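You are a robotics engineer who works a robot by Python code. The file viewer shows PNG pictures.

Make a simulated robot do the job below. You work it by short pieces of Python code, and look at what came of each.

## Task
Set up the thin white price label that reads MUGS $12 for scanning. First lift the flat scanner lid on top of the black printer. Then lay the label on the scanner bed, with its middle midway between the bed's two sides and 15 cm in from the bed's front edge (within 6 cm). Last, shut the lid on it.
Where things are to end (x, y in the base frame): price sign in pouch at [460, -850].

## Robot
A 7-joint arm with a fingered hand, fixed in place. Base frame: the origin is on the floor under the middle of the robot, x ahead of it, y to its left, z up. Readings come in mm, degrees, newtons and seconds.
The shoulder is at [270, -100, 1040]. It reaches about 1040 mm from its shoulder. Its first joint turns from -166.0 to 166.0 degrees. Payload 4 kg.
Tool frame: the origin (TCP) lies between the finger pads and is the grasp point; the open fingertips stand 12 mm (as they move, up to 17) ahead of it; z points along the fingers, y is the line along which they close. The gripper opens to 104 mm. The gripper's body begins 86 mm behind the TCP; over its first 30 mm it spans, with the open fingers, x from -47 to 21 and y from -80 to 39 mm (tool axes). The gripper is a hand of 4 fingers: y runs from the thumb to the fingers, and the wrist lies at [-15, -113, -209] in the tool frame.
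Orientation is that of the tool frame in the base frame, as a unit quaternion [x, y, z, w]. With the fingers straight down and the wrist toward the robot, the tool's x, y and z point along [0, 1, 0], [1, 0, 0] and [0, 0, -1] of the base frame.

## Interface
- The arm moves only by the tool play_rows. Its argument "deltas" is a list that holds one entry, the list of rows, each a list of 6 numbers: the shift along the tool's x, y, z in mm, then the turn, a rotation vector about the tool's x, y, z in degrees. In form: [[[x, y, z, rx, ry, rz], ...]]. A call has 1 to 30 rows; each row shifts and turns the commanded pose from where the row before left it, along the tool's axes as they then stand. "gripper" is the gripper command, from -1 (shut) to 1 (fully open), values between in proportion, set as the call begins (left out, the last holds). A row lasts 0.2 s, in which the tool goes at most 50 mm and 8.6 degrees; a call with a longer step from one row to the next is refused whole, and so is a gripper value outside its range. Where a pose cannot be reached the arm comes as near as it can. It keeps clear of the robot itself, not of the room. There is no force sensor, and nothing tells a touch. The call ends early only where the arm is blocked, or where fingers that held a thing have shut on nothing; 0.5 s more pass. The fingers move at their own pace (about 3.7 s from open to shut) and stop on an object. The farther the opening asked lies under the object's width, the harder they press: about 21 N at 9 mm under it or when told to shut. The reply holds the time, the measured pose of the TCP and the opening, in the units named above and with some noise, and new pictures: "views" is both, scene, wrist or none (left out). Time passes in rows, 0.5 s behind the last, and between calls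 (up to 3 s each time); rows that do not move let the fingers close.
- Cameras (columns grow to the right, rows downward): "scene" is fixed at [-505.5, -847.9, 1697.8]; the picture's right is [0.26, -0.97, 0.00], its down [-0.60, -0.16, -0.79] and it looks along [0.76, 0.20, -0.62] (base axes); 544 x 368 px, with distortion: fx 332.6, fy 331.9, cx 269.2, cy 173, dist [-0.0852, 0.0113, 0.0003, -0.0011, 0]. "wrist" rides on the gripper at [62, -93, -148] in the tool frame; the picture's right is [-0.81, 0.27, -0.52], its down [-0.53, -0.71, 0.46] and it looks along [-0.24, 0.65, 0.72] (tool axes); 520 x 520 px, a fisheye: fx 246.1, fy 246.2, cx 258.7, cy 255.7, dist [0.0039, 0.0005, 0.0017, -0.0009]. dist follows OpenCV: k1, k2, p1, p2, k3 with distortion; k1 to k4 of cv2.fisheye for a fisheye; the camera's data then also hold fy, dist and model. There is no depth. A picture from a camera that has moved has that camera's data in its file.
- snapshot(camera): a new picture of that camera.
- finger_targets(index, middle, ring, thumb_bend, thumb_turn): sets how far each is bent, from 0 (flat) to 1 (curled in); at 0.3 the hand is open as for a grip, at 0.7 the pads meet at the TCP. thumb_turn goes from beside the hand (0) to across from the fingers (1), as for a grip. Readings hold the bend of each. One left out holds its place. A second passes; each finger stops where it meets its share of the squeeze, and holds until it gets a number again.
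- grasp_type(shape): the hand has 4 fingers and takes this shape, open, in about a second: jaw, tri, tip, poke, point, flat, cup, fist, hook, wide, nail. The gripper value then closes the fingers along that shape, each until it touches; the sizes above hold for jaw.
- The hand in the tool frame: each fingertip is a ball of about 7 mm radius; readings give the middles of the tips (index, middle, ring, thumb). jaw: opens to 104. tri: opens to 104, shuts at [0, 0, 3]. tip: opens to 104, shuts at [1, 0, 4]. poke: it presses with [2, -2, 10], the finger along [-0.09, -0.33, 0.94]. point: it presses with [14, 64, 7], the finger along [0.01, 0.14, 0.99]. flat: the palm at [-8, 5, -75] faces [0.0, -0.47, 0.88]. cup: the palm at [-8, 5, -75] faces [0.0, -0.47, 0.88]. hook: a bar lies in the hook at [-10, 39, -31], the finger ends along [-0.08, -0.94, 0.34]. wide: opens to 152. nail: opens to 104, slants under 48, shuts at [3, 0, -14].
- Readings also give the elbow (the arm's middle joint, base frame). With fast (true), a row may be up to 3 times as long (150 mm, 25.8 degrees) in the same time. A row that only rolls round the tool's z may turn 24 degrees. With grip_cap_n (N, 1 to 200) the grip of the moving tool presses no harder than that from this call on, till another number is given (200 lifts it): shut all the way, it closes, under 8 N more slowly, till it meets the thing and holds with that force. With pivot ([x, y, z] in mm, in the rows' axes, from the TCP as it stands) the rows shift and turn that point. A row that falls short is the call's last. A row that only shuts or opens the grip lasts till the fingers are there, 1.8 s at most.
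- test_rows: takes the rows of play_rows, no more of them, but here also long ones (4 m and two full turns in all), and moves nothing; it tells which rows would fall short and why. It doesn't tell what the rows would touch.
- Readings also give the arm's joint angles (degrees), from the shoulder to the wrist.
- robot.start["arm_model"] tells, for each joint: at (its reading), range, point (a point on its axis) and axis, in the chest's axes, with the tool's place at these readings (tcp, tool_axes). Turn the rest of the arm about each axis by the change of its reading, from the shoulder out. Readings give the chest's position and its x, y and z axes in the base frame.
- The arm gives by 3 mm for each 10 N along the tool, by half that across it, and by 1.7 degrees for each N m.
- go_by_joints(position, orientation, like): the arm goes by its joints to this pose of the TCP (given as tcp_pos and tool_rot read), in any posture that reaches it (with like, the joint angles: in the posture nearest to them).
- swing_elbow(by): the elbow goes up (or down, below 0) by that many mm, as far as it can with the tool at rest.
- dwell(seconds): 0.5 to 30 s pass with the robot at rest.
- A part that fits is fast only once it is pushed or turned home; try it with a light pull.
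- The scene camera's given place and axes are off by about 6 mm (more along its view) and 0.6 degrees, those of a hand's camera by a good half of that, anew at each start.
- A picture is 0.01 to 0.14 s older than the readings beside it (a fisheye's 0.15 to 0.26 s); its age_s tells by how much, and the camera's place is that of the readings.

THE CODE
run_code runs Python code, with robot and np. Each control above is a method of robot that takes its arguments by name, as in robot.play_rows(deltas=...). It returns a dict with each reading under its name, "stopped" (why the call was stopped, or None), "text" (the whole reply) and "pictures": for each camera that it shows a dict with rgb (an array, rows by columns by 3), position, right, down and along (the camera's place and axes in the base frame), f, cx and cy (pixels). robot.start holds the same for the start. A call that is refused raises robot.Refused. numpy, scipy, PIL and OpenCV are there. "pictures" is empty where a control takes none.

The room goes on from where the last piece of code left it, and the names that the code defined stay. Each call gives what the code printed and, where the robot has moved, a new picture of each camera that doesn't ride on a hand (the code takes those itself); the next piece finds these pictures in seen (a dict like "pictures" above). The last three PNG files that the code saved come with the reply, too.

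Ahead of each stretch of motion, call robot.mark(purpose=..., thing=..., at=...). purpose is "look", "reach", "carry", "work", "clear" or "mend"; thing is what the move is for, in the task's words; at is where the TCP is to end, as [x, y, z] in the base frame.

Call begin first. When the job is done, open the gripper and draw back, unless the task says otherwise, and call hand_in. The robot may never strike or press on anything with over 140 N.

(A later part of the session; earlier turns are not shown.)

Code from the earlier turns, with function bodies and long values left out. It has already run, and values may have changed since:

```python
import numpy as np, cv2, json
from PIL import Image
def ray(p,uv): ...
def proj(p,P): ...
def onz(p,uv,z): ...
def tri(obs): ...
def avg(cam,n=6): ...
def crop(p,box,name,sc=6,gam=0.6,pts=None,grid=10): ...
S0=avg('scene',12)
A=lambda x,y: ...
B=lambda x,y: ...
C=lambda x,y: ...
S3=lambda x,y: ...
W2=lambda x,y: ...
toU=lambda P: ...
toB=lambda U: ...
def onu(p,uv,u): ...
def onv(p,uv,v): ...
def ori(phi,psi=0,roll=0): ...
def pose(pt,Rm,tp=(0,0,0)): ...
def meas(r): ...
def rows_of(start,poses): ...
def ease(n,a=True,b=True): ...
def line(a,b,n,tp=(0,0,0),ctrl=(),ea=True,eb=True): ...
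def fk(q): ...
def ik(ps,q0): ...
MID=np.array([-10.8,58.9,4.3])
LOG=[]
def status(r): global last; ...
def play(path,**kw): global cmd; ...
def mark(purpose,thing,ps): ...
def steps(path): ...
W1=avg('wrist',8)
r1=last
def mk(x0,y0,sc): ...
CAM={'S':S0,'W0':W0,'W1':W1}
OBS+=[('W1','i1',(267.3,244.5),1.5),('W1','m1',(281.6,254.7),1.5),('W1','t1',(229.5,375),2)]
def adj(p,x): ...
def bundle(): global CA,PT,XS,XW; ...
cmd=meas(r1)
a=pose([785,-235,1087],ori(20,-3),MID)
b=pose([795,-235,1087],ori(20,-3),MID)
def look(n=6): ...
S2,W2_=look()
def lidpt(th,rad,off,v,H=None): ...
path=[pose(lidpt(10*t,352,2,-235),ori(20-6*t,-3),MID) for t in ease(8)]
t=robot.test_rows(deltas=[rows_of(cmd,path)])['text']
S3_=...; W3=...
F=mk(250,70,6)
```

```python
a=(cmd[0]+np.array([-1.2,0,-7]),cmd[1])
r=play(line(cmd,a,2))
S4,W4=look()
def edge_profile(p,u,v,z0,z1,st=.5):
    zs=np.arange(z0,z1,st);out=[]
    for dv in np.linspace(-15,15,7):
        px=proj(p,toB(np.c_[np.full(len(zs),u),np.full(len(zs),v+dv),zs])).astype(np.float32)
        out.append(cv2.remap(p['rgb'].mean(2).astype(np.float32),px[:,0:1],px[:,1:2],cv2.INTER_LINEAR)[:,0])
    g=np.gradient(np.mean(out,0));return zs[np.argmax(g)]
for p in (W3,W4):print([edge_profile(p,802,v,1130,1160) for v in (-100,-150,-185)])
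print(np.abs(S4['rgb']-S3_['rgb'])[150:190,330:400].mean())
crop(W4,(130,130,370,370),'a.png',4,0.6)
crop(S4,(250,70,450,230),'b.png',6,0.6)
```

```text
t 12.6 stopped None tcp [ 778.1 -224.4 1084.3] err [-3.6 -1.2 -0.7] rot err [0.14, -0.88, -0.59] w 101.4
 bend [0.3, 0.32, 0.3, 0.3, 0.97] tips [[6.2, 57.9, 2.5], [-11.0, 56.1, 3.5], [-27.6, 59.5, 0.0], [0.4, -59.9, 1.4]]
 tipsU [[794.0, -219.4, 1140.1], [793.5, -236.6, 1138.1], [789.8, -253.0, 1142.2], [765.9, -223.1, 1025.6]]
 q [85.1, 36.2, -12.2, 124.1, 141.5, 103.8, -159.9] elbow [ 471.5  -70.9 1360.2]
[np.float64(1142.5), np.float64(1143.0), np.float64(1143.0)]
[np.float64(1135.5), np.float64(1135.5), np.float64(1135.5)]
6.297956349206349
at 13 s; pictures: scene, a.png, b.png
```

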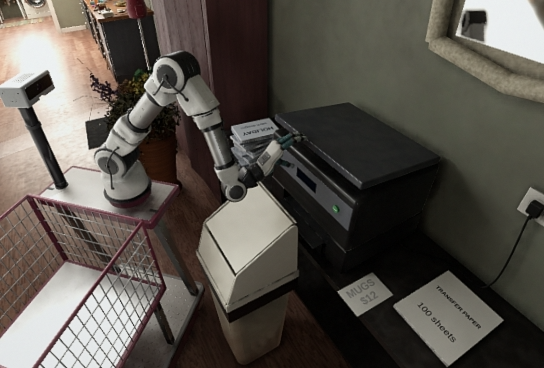

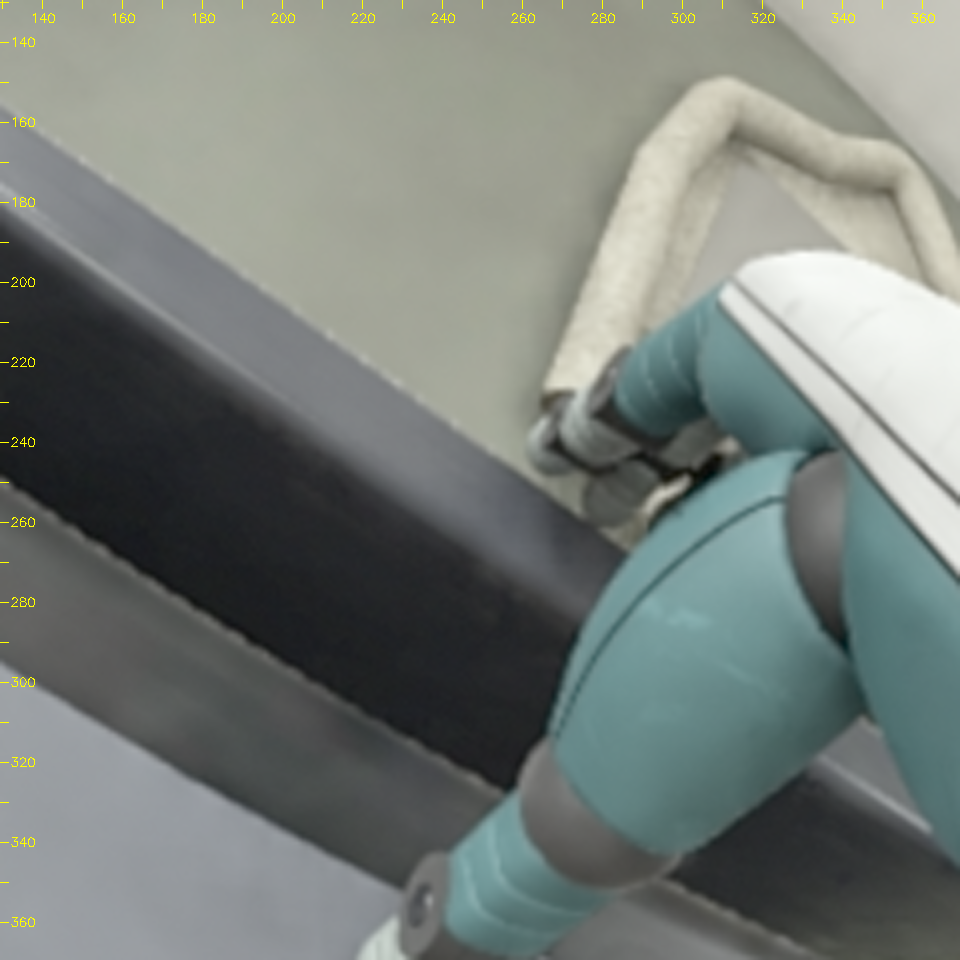

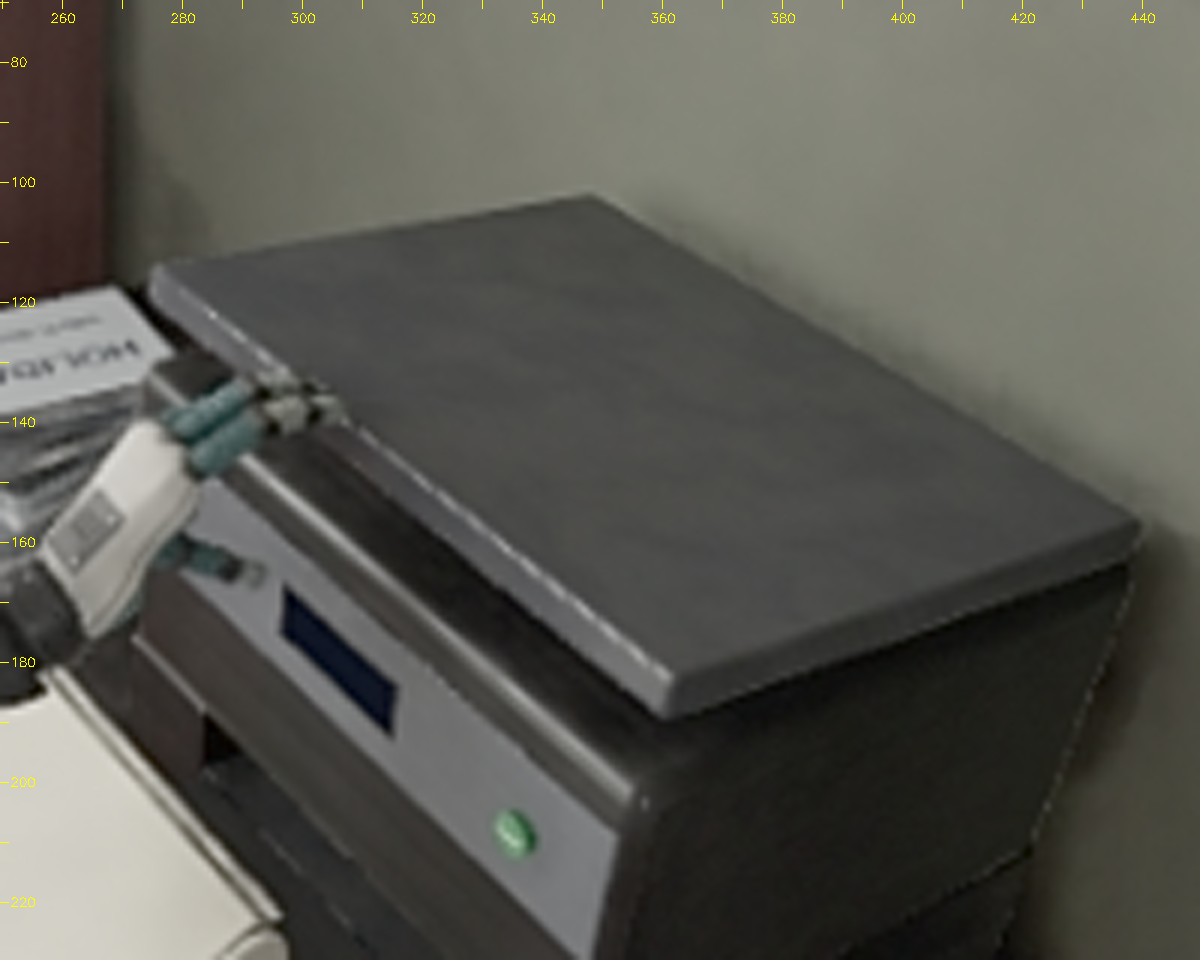

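```python
S5,W5=look()
ims=[]
for p in (W1,W2_,W3,W4):
    crop(p,(250,215,320,285),'t.png',8,0.6,pts=[(267.3,244.5),(281.6,254.7)]);ims.append(np.array(Image.open('t.png')))
Image.fromarray(np.vstack([np.hstack(ims[:2]),np.hstack(ims[2:])])).save('t.png')
print([edge_profile(W5,802,v,1100,1160) for v in (-100,-150,-185)])
print([edge_profile(W2_,797,v,1085,1110) for v in (-100,-150,-185)])
for c,r in LOG:print(r['chest position'],r['chest axes'], fk(r['joint angles'])[0]-meas(r)[0])
```

```text
[np.float64(1117.0), np.float64(1135.5), np.float64(1135.5)]
[np.float64(1094.0), np.float64(1094.0), np.float64(1094.0)]
[271.6, -2.0, 1038.5] [[1.0, 0.0, -0.0012], [0.0, 1.0, 0.002], [0.0012, -0.002, 1.0]] [-3.5  0.7  2.3]
[271.6, -2.0, 1038.5] [[1.0, 0.0, -0.0009], [0.0, 1.0, 0.0014], [0.0009, -0.0014, 1.0]] [-1.8  1.3  1.8]
[272.3, -1.3, 1040.0] [[1.0, 0.0, -0.001], [0.0, 1.0, 0.0018], [0.001, -0.0018, 1.0]] [-2.6 -0.1  3.5]
[272.3, -1.1, 1040.0] [[1.0, 0.0, -0.001], [0.0, 1.0, 0.0017], [0.001, -0.0017, 1.0]] [-0.8  1.   3.5]
at 13 s; pictures: t.png
```

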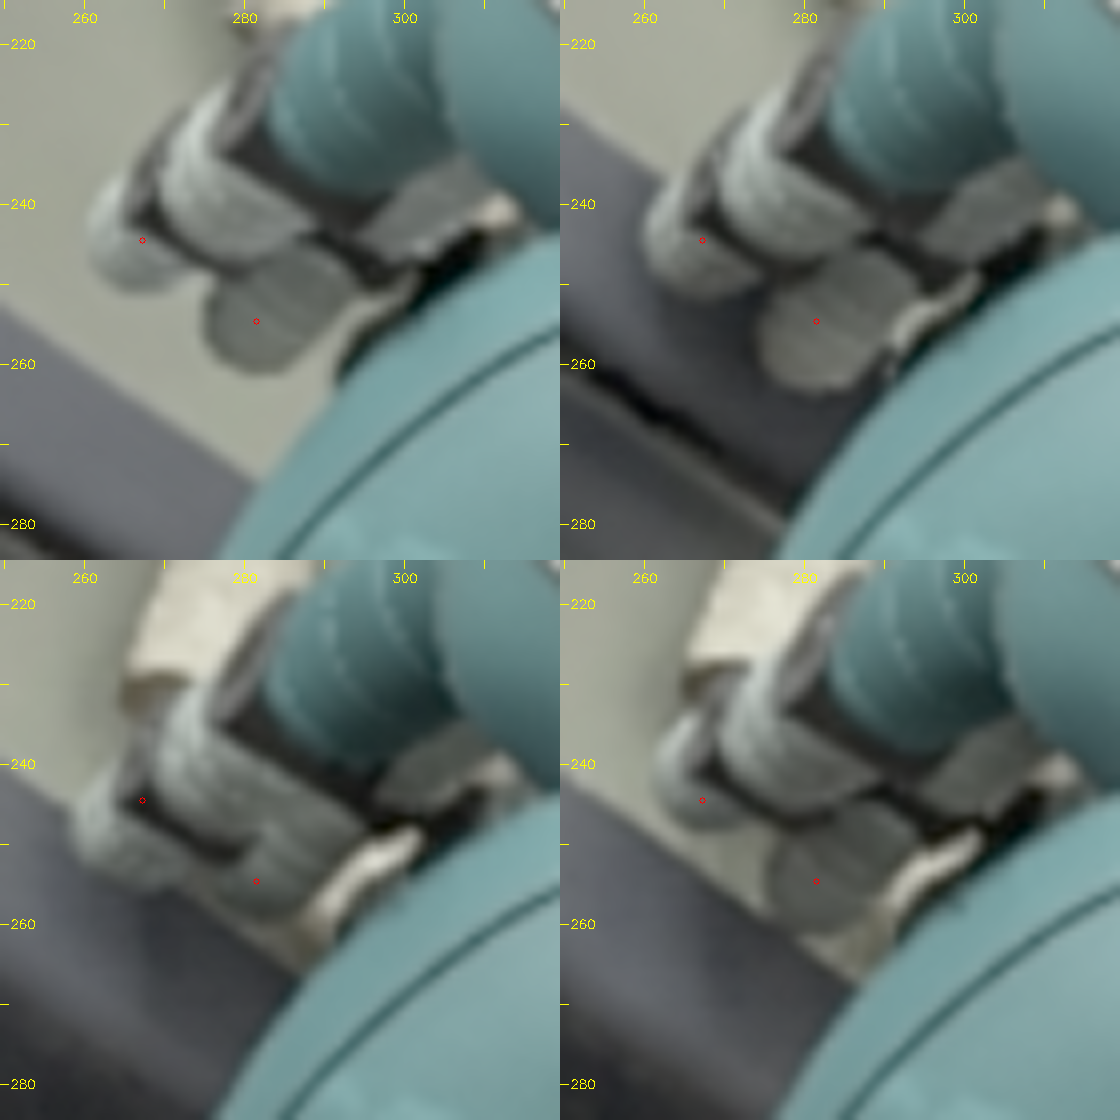

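```python
THB=np.array([0.1,-58.9,2.5]);H=np.array([1150.,1072.])
a=pose(lidpt(5,322,-8,-205),ori(12,-5),THB)
p0=cmd[0]+cmd[1]@THB;print(p0)
path=line(cmd,a,8,THB,ctrl=[(754,p0[1],1052),(755,-212,1106)],eb=False)
path+=[pose(lidpt(5+51*t,322,-8,-205),ori(12+4*t,-5-6*t),THB) for t in ease(17)]
print(steps(path));print(np.array([p[0]+p[1]@THB for p in path[:11]]))
t=robot.test_rows(deltas=[rows_of(cmd,path+[pose(lidpt(80,322,-8,-205),ori(16,-12),THB)])])['text'];print(t)
if t.startswith('every'):
    mark('work','scanner lid',pose(lidpt(75,322,-8,-205),ori(16,-12),THB))
    r=play(path)
    S6,W6=look()
    crop(W6,(0,0,520,520),'a.png',2,0.6,grid=20)
    crop(S6,(250,10,480,230),'b.png',5,0.6)
```

```text
[ 769.9 -222.5 1027.2]
(np.float64(27.19942528536751), np.float64(0.5150783841662192))
[[ 767.7 -222.5 1031. ]
 [ 764.3 -221.9 1039.4]
 [ 761.7 -220.3 1053.4]
 [ 763.1 -217.8 1067.5]
 [ 769.6 -214.8 1080.2]
 [ 782.  -211.5 1089.6]
 [ 801.3 -208.2 1094.2]
 [ 828.5 -205.  1092.1]
 [ 828.9 -205.  1097.2]
 [ 829.9 -205.  1107.4]
 [ 831.9 -205.  1122.6]]
every row is in reach
fingertips at the last pose, as now bent (base frame): [[642.0, -938.0, 1500.0], [628.0, -947.0, 1498.0], [612.0, -954.0, 1502.0], [619.0, -913.0, 1387.0]]
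t 18.1 stopped None tcp [ 965.6 -210.4 1384.8] err [-11.2  -2.7  -7. ] rot err [0.58, 1.79, -0.33] w 101.7
 bend [0.3, 0.3, 0.3, 0.07, 0.97] tips [[5.3, 59.2, 2.4], [-10.4, 59.2, 4.0], [-27.6, 59.5, 0.0], [-2.5, -74.1, -5.4]]
 tipsU [[986.7, -209.5, 1440.4], [985.1, -225.2, 1439.9], [978.1, -241.3, 1441.3], [937.9, -207.1, 1315.9]]
 q [71.6, 20.9, -7.9, 87.5, 150.3, 43.8, -146.9] elbow [ 427.1   32.  1421.3]
at 18 s; pictures: scene, a.png, b.png
```

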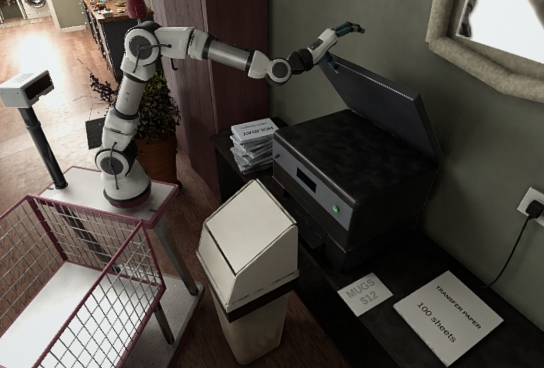

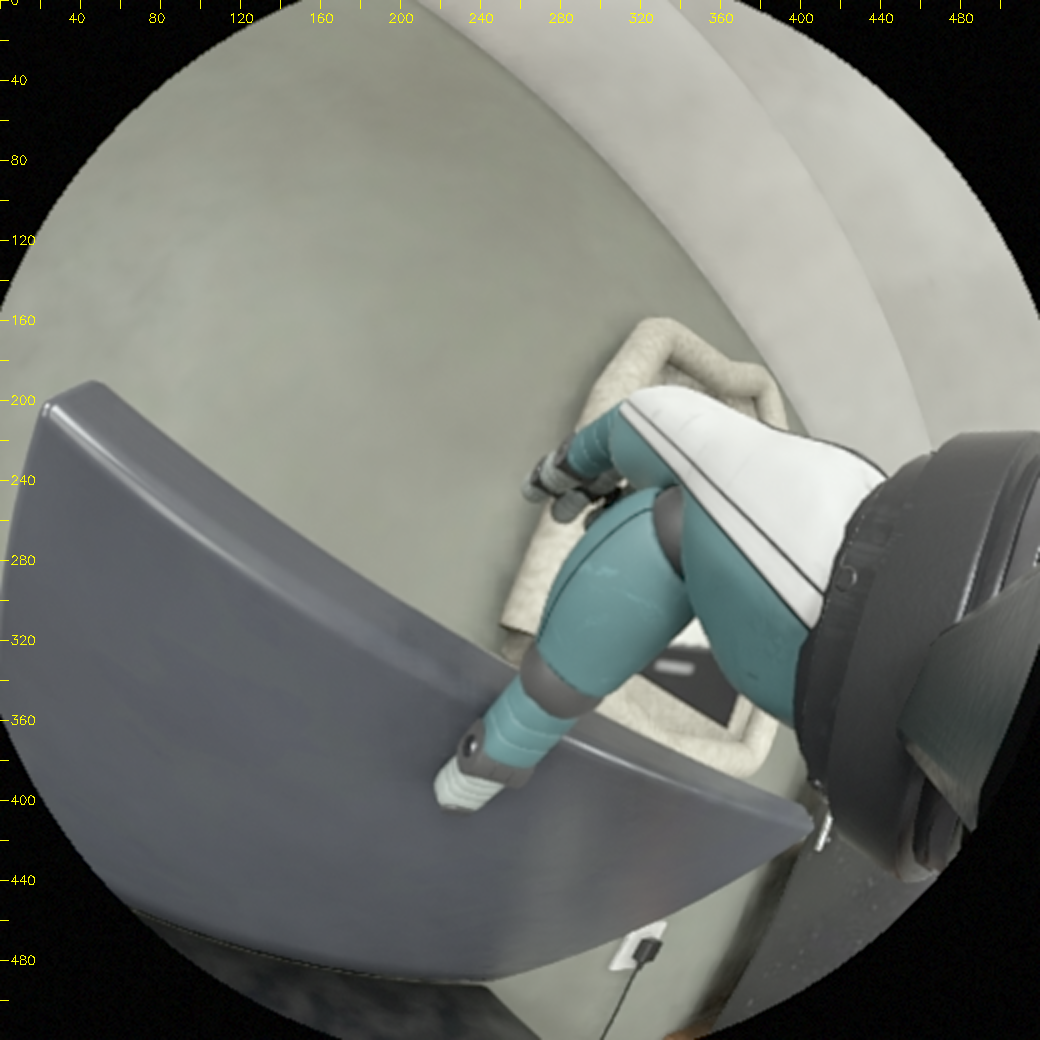

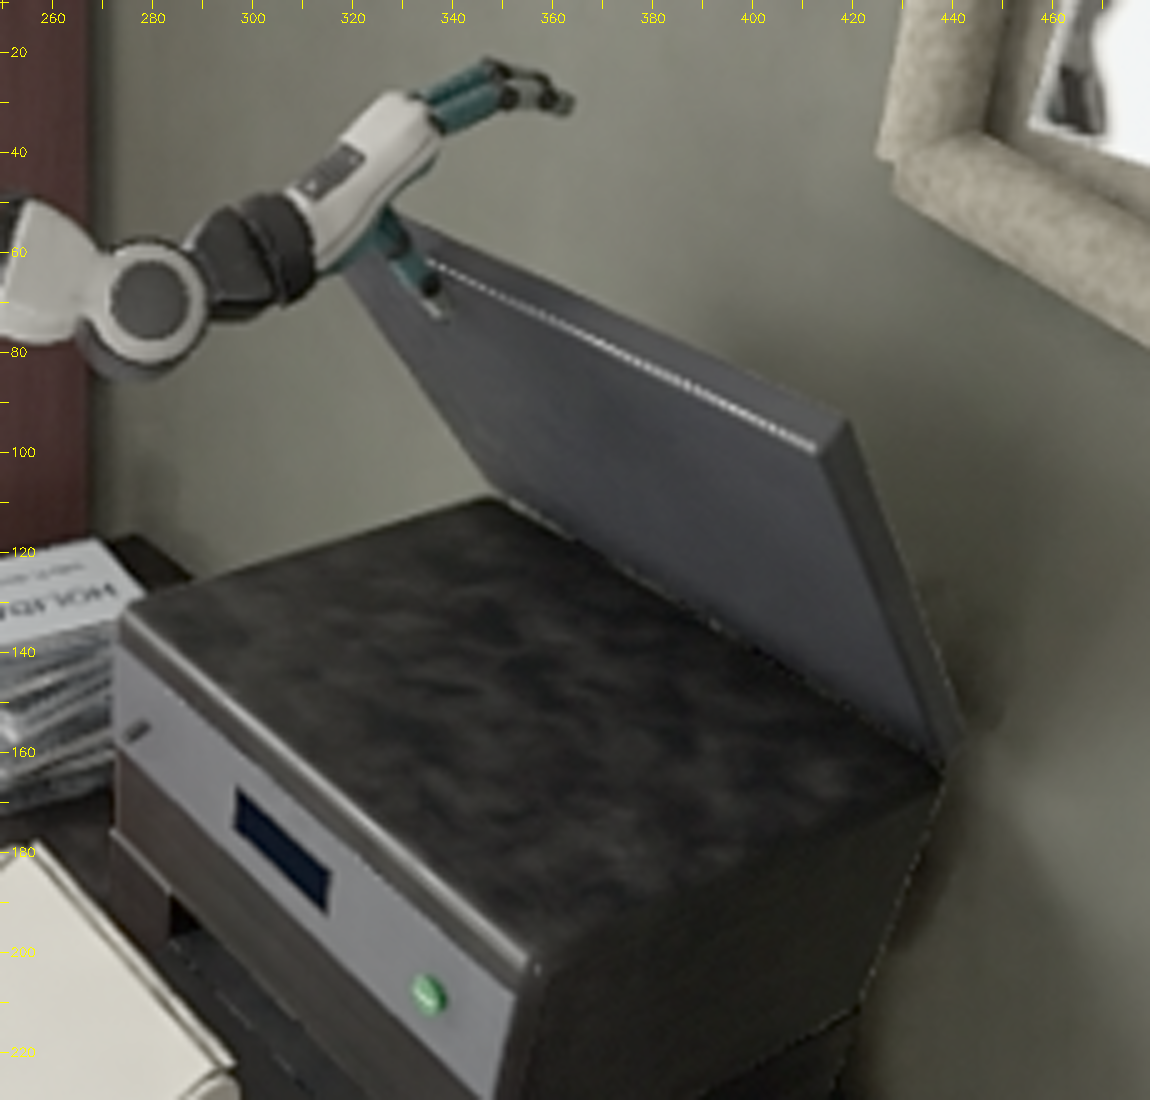

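```python
a=pose(lidpt(45,330,-8,-208),ori(17,-11),THB)
mark('clear','scanner lid',a)
r=play(line(cmd,a,4,THB))
S7,W7=look()
G=mk(250,10,5)
crop(W7,(0,0,520,520),'a.png',2,0.6,grid=20)
crop(S7,(250,10,480,230),'b.png',5,0.6)
def shift(a,b,box):
    x0,y0,x1,y1=box;f=lambda p:p['rgb'][y0:y1,x0:x1].mean(2).astype(np.float32)
    return cv2.findTransformECC(f(a),f(b),np.eye(2,3,dtype=np.float32),cv2.MOTION_TRANSLATION)[1][:,2].round(2).tolist()
print('printer shift px',shift(S0,S6,(315,190,355,235)),shift(S0,S7,(315,190,355,235)),'lid',shift(S6,S7,(395,80,430,120)))
```

```text
t 19.4 stopped None tcp [ 926.  -212.1 1356.4] err [ 0.4 -1.1 -0.3] rot err [-0.07, -0.53, -0.45] w 98.2
 bend [0.3, 0.3, 0.3, 0.32, 0.98] tips [[5.3, 59.2, 2.4], [-10.4, 59.2, 4.0], [-27.6, 59.5, 0.0], [0.2, -51.3, 4.3]]
 tipsU [[945.7, -210.7, 1412.5], [944.1, -226.4, 1412.0], [937.0, -242.5, 1413.4], [915.8, -209.8, 1306.0]]
 q [72.5, 17.8, -9.4, 97.4, 151.5, 52.3, -149.4] elbow [ 407.8   34.6 1431. ]
printer shift px [0.10999999940395355, 0.2199999988079071] [0.10999999940395355, 0.20999999344348907] lid [-0.05000000074505806, -0.009999999776482582]
at 19 s; pictures: scene, a.png, b.png
```

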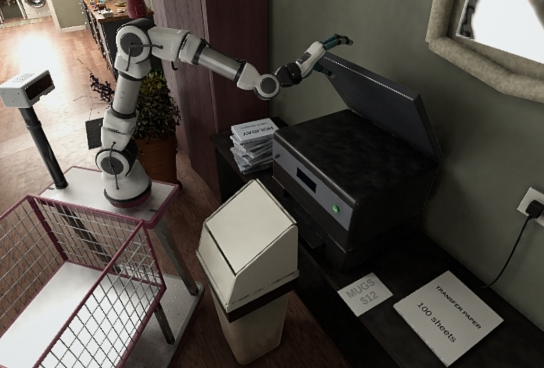

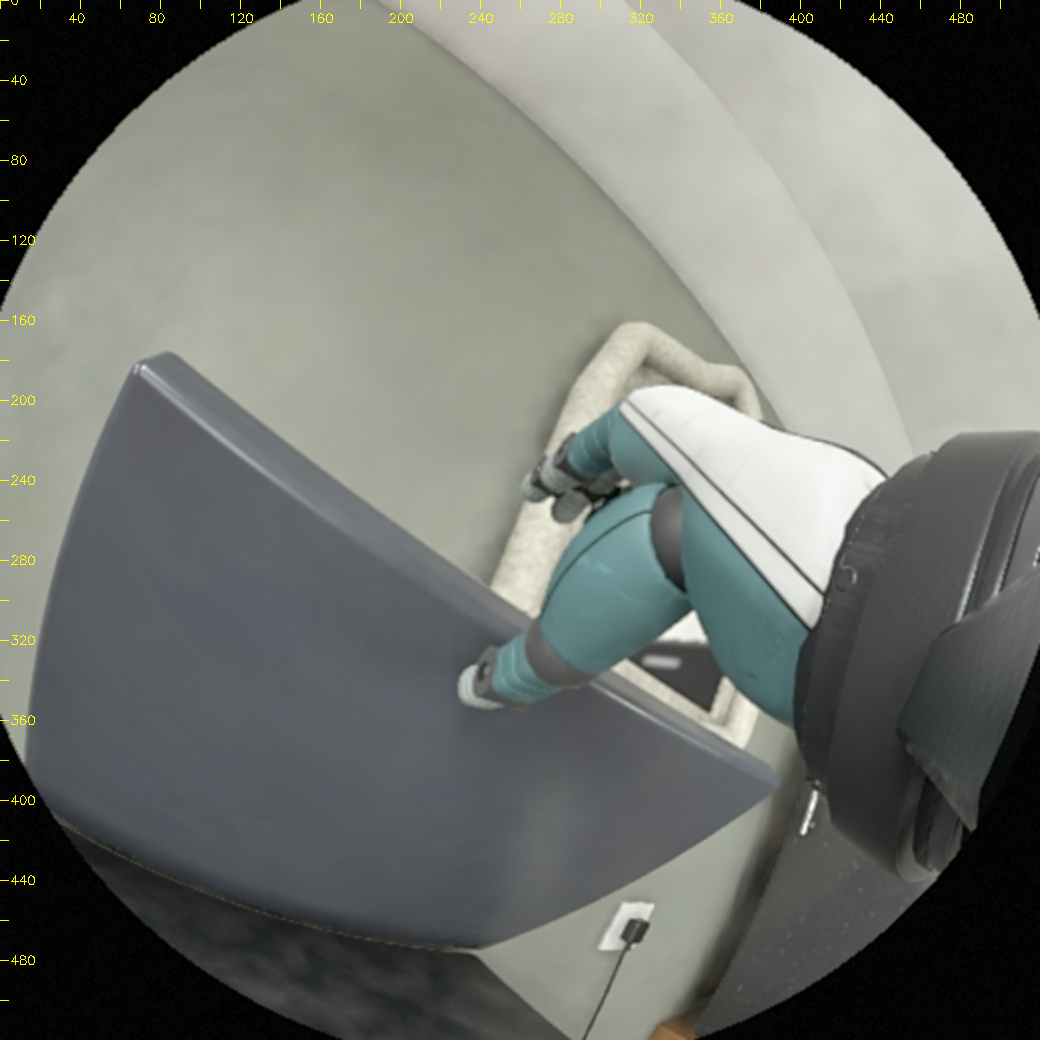

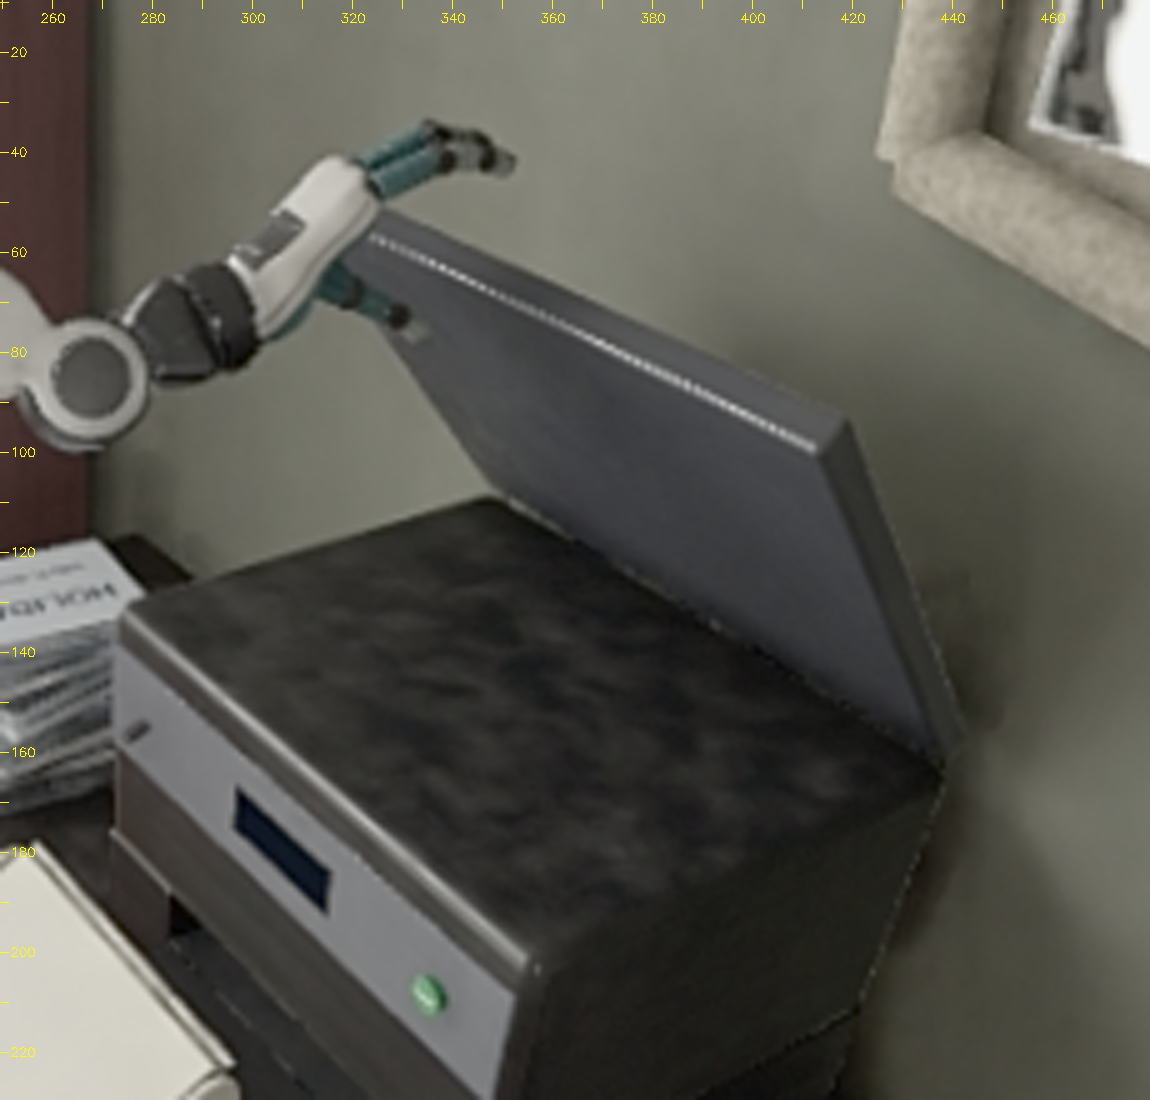

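```python
pg=pose([688,-592,782],ori(32,-10))
path=line(cmd,pg,28,ctrl=[(720,-240,1300),(640,-610,1130)])
print(steps(path))
for p in path[::2]:print(p[0],'cam',p[0]+p[1]@[62,-93,-148],'wr',p[0]+p[1]@[-15,-113,-209],'fing',p[0]+p[1]@MID)
t=robot.test_rows(deltas=[rows_of(cmd,path+[pose([740,-598,735],ori(32,-10)),pose([715,-598,745],ori(32,-4))])])['text'];print(t)
if t.startswith('every') and steps(path)[0]<49:
    mark('reach','price label',pose([738,-598,746],ori(32,-10)))
    r=play(path,gripper=-0.15)
    S8,W8=look()
    crop(W8,(0,0,520,520),'a.png',2,0.5,grid=20)
    crop(S8,(220,200,420,368),'b.png',6,0.5)
```

```text
(np.float64(38.82285473157388), np.float64(0.6013242477856993))
[ 919.4 -211.9 1355. ] cam [ 765.5 -118.9 1309.8] wr [ 687.8 -182.2 1308.7] fing [ 938.4 -226.6 1410. ]
[ 889.9 -219.7 1345.3] cam [ 735.3 -126.7 1302.3] wr [ 657.7 -190.1 1302. ] fing [ 909.6 -234.5 1400. ]
[ 846.6 -241.2 1326.1] cam [ 691.  -148.2 1286.6] wr [ 613.5 -211.7 1287.7] fing [ 867.5 -256.2 1380.3]
[ 808.1 -271.9 1302.2] cam [ 651.7 -179.  1266.3] wr [ 574.3 -242.6 1268.7] fing [ 830.2 -287.  1355.9]
[ 774.5 -309.5 1273.3] cam [ 617.2 -216.7 1241. ] wr [ 540.  -280.4 1244.8] fing [ 797.7 -324.8 1326.6]
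[ 745.7 -351.8 1239.4] cam [ 587.7 -259.1 1210.7] wr [ 510.6 -322.9 1215.9] fing [ 770.  -367.3 1292.1]
[ 721.8 -396.5 1200.2] cam [ 563.1 -303.9 1175.1] wr [ 486.2 -367.9 1181.6] fing [ 747.2 -412.2 1252.4]
[ 702.8 -441.5 1155.5] cam [ 543.4 -349.  1134.1] wr [ 466.8 -413.2 1141.9] fing [ 729.2 -457.3 1207.1]
[ 688.6 -484.4 1105.2] cam [ 528.7 -392.1 1087.3] wr [ 452.3 -456.4 1096.5] fing [ 716.1 -500.4 1156.1]
[ 679.3 -523.1 1048.9] cam [ 519.  -431.  1034.7] wr [ 442.9 -495.4 1045.2] fing [ 707.9 -539.3 1099.2]
[ 674.9 -555.3  986.5] cam [ 514.2 -463.3  976. ] wr [ 438.4 -527.9  987.8] fing [ 704.5 -571.6 1036.1]
[ 675.4 -578.7  917.9] cam [ 514.3 -487.   911. ] wr [ 438.9 -551.7  924.1] fing [ 706.  -595.2  966.8]
[ 680.7 -591.2  842.7] cam [ 519.5 -499.6  839.5] wr [ 444.4 -564.5  853.9] fing [ 712.4 -607.8  890.9]
[ 686.6 -592.4  792.4] cam [ 525.2 -501.   791.5] wr [ 450.4 -566.   806.7] fing [ 718.9 -609.1  840.1]
every row is in reach
fingertips at the last pose, as now bent (base frame): [[108.0, -949.0, 791.0], [96.0, -961.0, 791.0], [81.0, -969.0, 793.0], [67.0, -910.0, 697.0]]
t 25.5 stopped None tcp [ 686.9 -593.8  781.2] err [-1.1 -1.8 -0.8] rot err [-0.03, -0.47, -0.3] w 44.0
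 bend [0.54, 0.53, 0.53, 0.52, 1.0] tips [[6.2, 28.9, 4.2], [-11.1, 29.0, 4.3], [-26.8, 30.3, 0.1], [-0.5, -29.8, 3.2]]
 tipsU [[706.4, -591.1, 803.6], [703.4, -608.1, 803.7], [697.8, -623.1, 806.9], [674.1, -592.0, 754.1]]
 q [112.3, 84.9, -16.8, 53.6, 127.9, 84.6, -136.8] elbow [ 413.4 -276.8 1041.8]
at 26 s; pictures: scene, a.png, b.png
```

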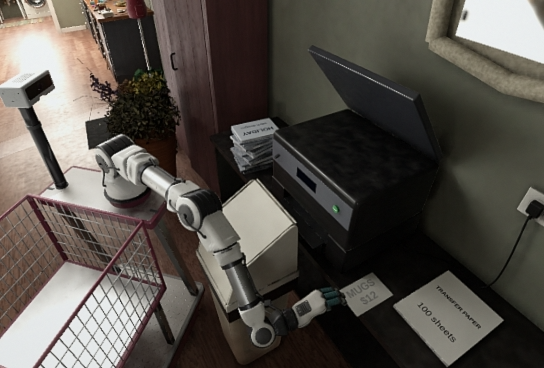

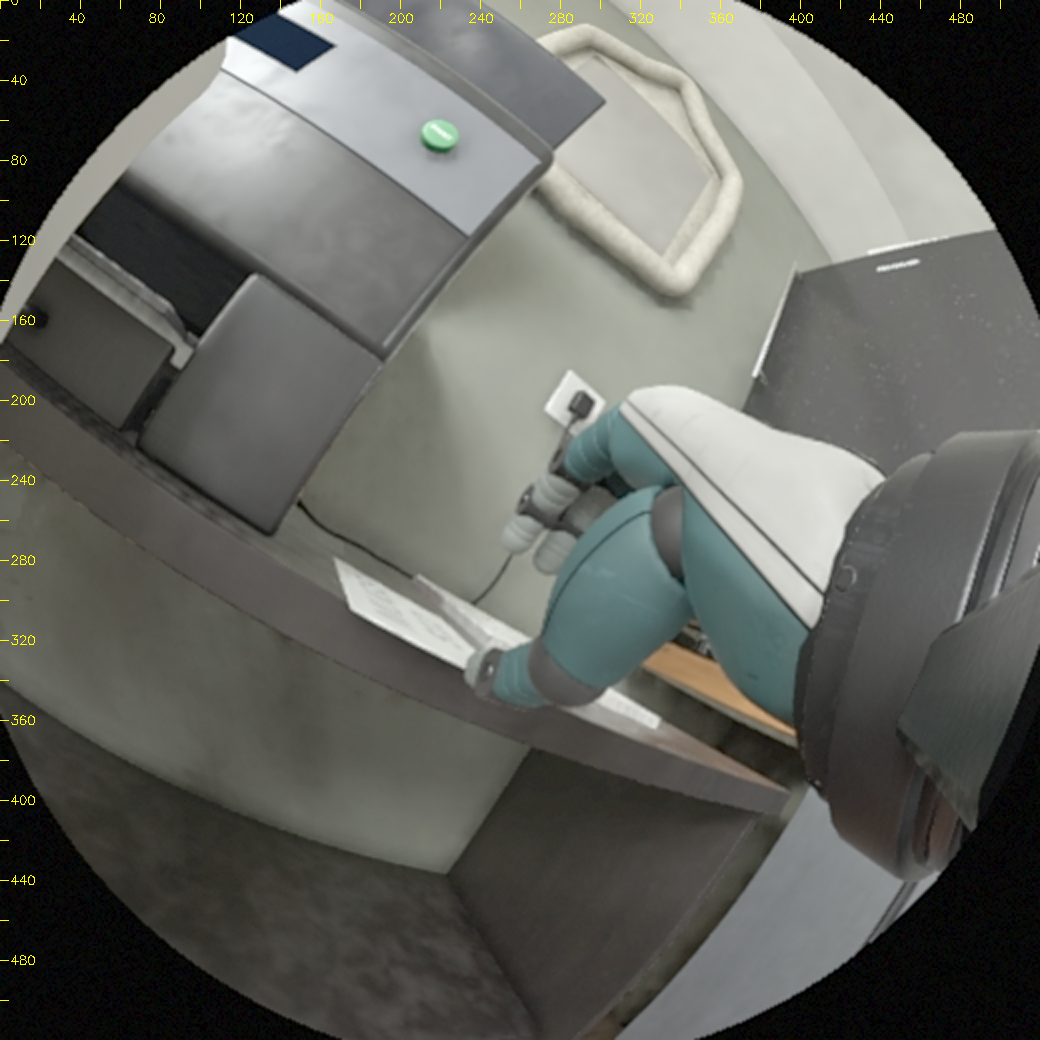

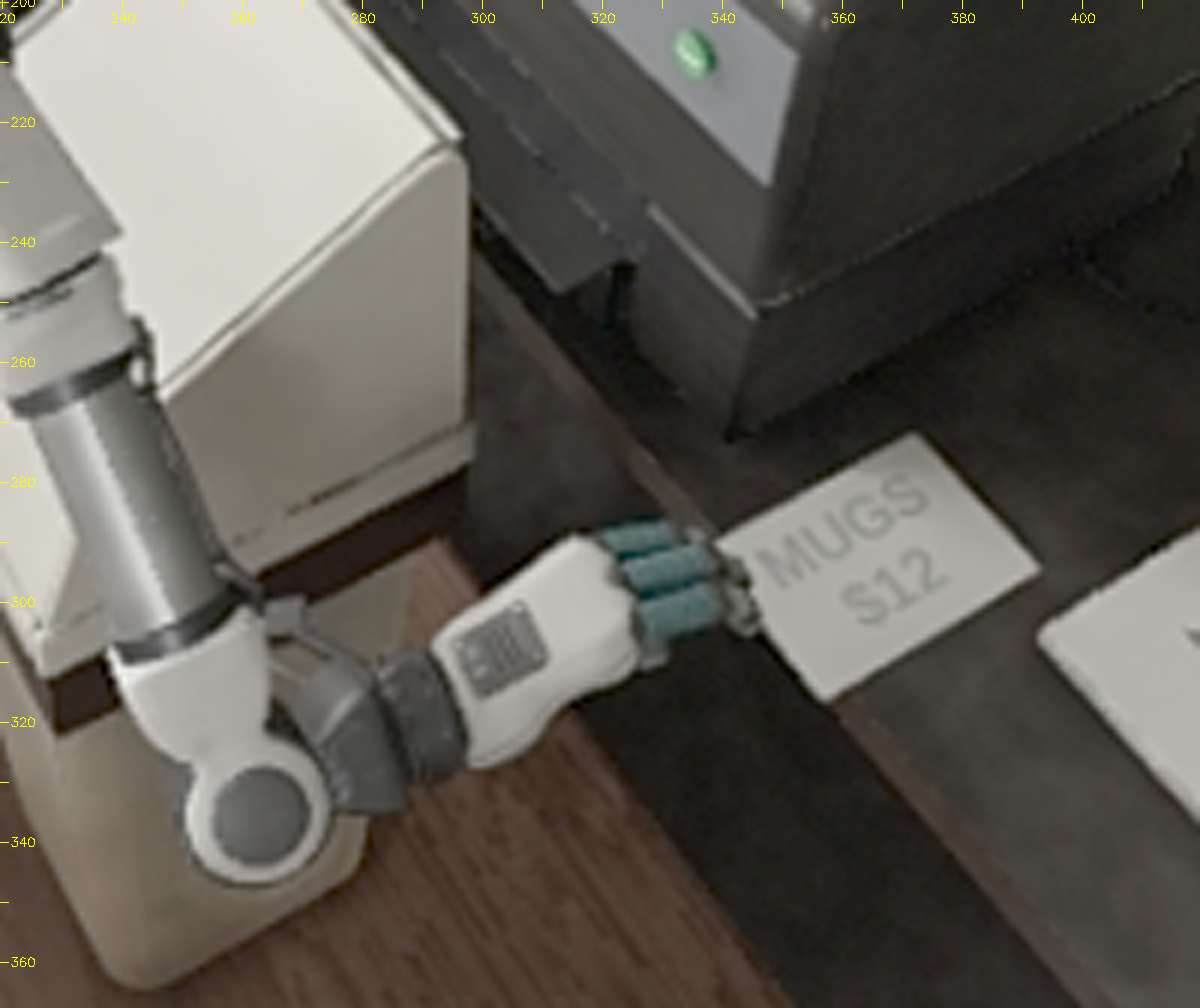

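```python
r8=last;W8r=avg('wrist',10)
crop(W8r,(125,250,255,350),'a.png',9,0.5)
crop(W8r,(270,320,400,420),'b.png',9,0.5)
crop(W8r,(110,0,310,200),'c.png',6,0.7)
```

```text
at 26 s; pictures: a.png, b.png, c.png
```

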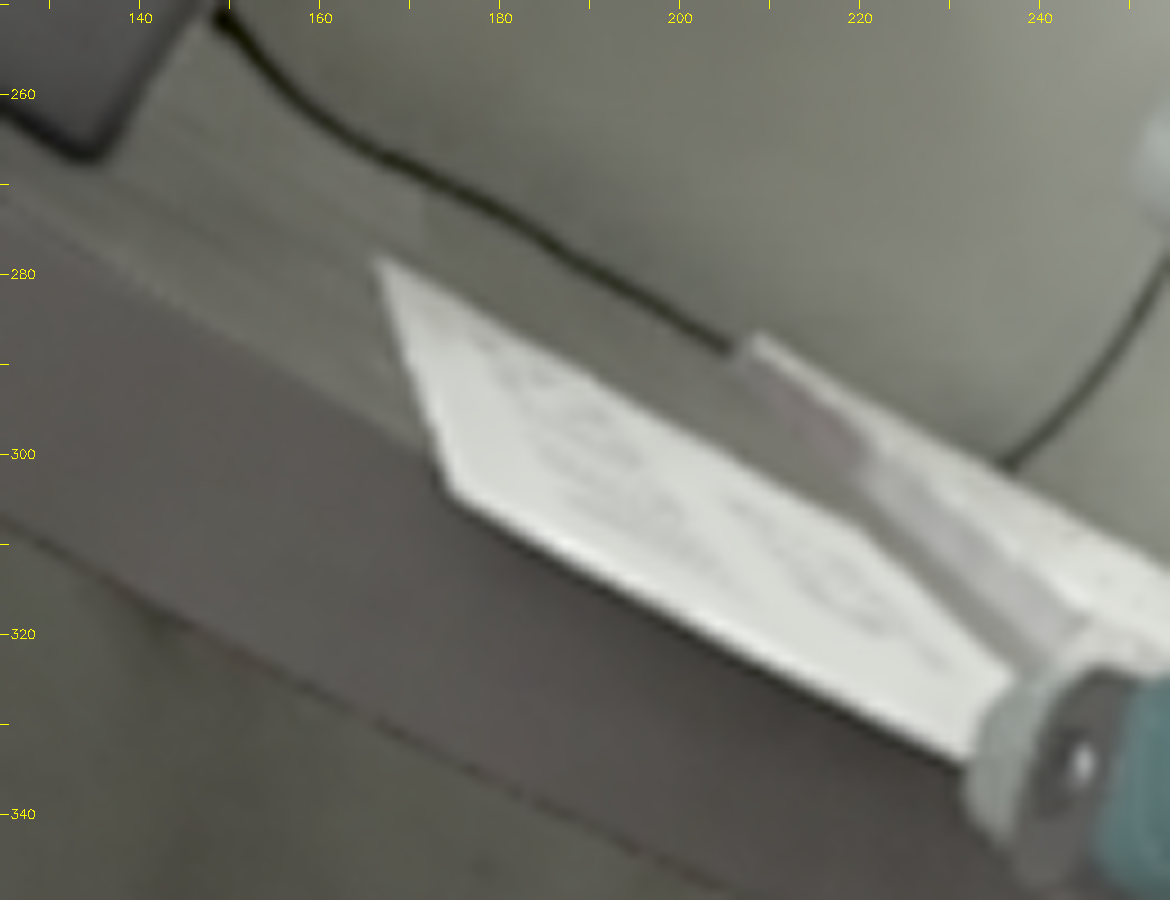

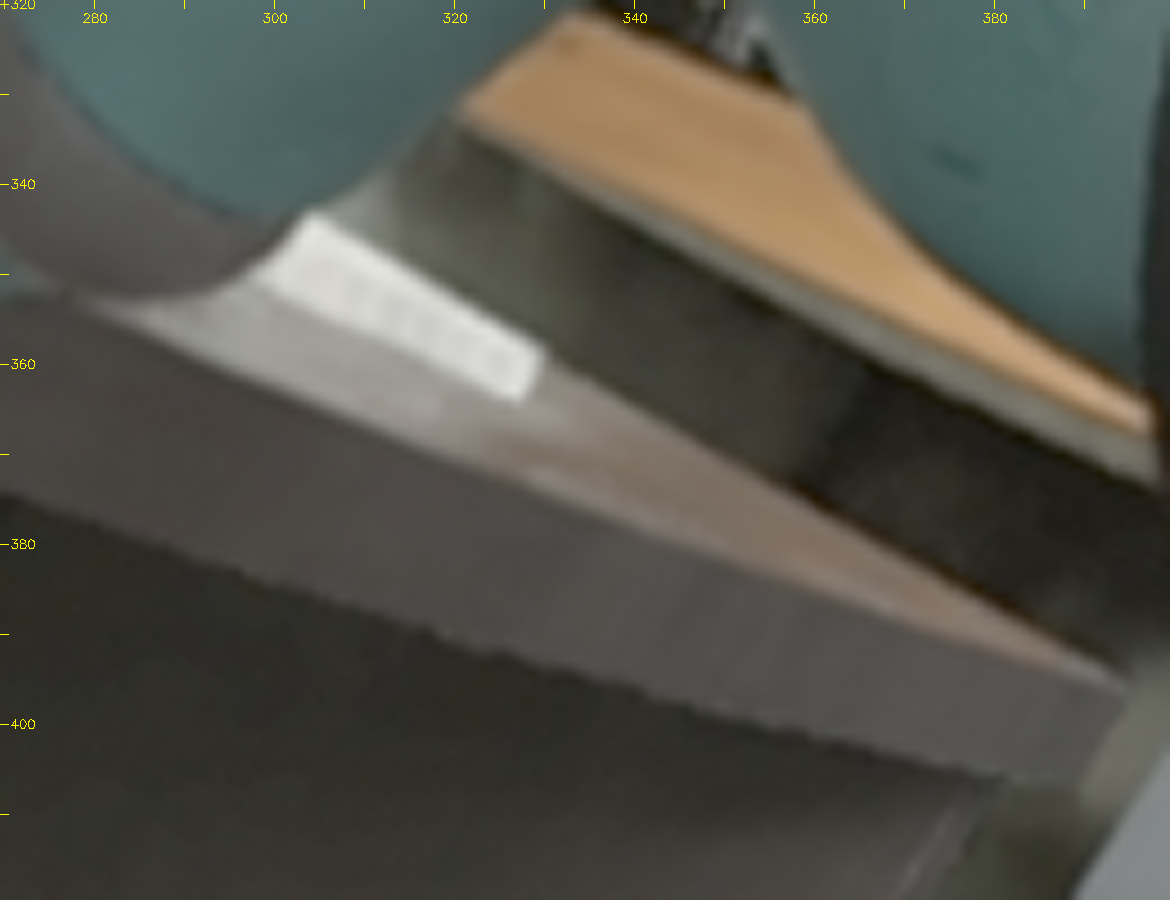

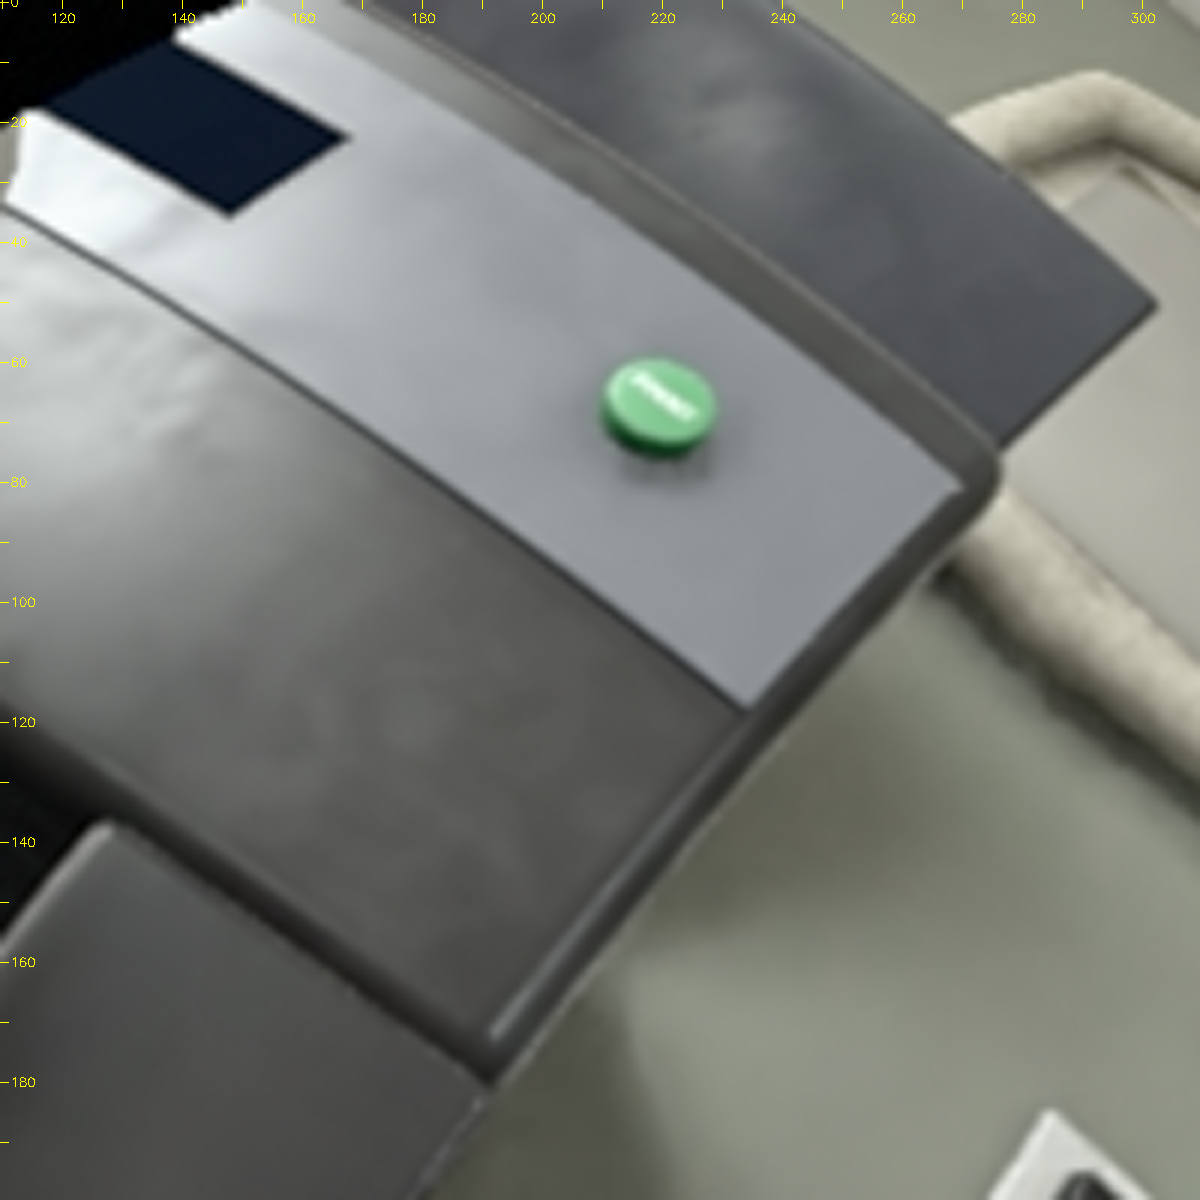

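```python
A8=mk(125,250,9);B8=mk(270,320,9);C8=mk(110,0,6);SB=mk(220,200,6)
CAM['W8']=W8r
OBS+=[('W8','labFL',A8(451,494),.5),('W8','labBL',A8(374,253),.5),('S','labBL',B(652,284),.4),('W8','labBR',A8(860,531),1.),
('W8','dispTR',C8(352,138),.5),('W8','dispBR',C8(230,216),.6),('W8','green',C8(660,402),.6),('W8','panelTR',C8(966,488),.7),('W8','panelBR',C8(749,711),.7)]
t8=toB(meas(r8)[0]+np.array(r8['fingertips'])@meas(r8)[1].T)
print(proj(S8,t8),SB(735,572),SB(742,600),SB(745,622))
bundle()
zl=PT['labFL'][2]
for px in [B(10,45),B(200,265),B(355,440),B(560,682),B(825,985)]:print('edge S',toU(onz(CA['S'],px,zl-1)))
for px in [A8(10,205),A8(410,440),B8(120,322),B8(560,503)]:print('edge W',toU(onz(CA['W8'],px,zl-1)),onu(CA['W8'],px,750))
for px in [A8(10,520),A8(700,885),B8(10,497)]:print('under W',onu(CA['W8'],px,750))
for px in [C(219,895),C(255,960),C(345,1100),C(410,1230)]:print('edge W0',toU(onz(CA['W0'],px,zl-1)))
# top-down rectification
def topview(p,z,u0,u1,v0,v1,sc=4,gam=.5):
    vs=np.arange(v1,v0,-1/sc);us=np.arange(u1,u0,-1/sc);V,U=np.meshgrid(vs,us)
    px=proj(p,toB(np.c_[U.ravel(),V.ravel(),np.full(U.size,z)])).reshape(U.shape+(2,)).astype(np.float32)
    a=cv2.remap(p['rgb'].astype(np.float32),px[...,0],px[...,1],cv2.INTER_CUBIC);a=((a/255).clip(0,1)**gam*255).astype(np.uint8).copy()
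    g=10 if sc>=3 else 50
    for u in range(-(-u0//g)*g,u1,g):
        y=int((u1-u)*sc);cv2.line(a,(0,y),(10,y),(255,255,0));cv2.putText(a,str(u),(12,y+4),0,.4,(255,255,0))
    for v in range(-(-v0//g)*g,v1,g):
        x=int((v1-v)*sc);cv2.line(a,(x,0),(x,10),(255,255,0))
        if v%(2*g)==0:cv2.putText(a,str(v),(x-16,24),0,.4,(255,255,0))
    return a
Image.fromarray(topview(CA['S'],zl-.5,700,910,-740,-480)).save('a.png')
Image.fromarray(topview(CA['W8'],zl-.5,700,910,-740,-480)).save('b.png')
```

```text
[[339.1 294.3]
 [342.  299.1]
 [343.9 303.3]
 [328.8 308.2]] (342.0833333333333, 294.9166666666667) (343.25, 299.5833333333333) (343.75, 303.25)
S [0.45, -0.51, -1.6, 0.1, 0.48, 0.1] W [-0.73, 1.46, -1.58, 0.08, 0.34, -0.06] rms 0.5718645553221298
binBL [710.5 -80.5 895.3]
binBR [ 707.5 -354.   899.2]
binFR [ 477.1 -352.9  771.6]
dispBL [ 787.7 -226.4  977. ]
dispBR [ 786.4 -335.   977. ]
dispTL [ 787.7 -226.4 1016. ]
dispTR [ 786.4 -335.  1016. ]
green [ 781.8 -440.9  996.5]
holBL [966.  262.5 923.9]
holFL [771.9 280.3 927.6]
labBL [ 892.3 -559.5  740.7]
labBR [ 891.5 -661.4  739.1]
labFL [ 737.6 -554.3  739. ]
labFR [ 735.2 -658.7  739. ]
lidBRtop [1150.9 -503.7 1096.7]
lidFLbot [ 802.9  -56.6 1072.3]
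lidFLtop [ 804.4  -53.7 1094.2]
lidFRtop [ 799.3 -503.7 1098.5]
panelBL [790.2 -59.  951.2]
panelBR [ 789.7 -501.9  951.2]
panelTL [ 790.2  -59.  1042.3]
panelTR [ 789.7 -501.9 1042.4]
paperBR [1109.2 -916.8  751.9]
paperFR [ 843.5 -906.8  753.5]
standL [440.4  78.6 856.8]
standR [293.  -69.  856.9]
edge S [ 750.3 -333.4  738. ]
edge S [ 751.3 -459.9  738. ]
edge S [ 753.2 -550.6  738. ]
edge S [ 752.6 -661.5  738. ]
edge S [ 754.1 -785.4  738. ]
edge W [ 757.8 -502.6  738. ] [ 750.  -502.6  739.3]
edge W [ 759.4 -552.6  738. ] [ 750.  -550.6  739.6]
edge W [ 753.  -703.7  738. ] [ 750.  -701.1  738.5]
edge W [ 748.4 -804.7  738. ] [ 750.  -806.8  737.7]
under W [ 750.  -518.1  711. ]
under W [ 750.  -604.6  709.5]
under W [ 750.  -700.7  710. ]
edge W0 [ 743.9 -461.4  738. ]
edge W0 [ 745.3 -522.3  738. ]
edge W0 [ 754.9 -674.4  738. ]
edge W0 [ 748.8 -825.5  738. ]
at 26 s; pictures: a.png, b.png
```

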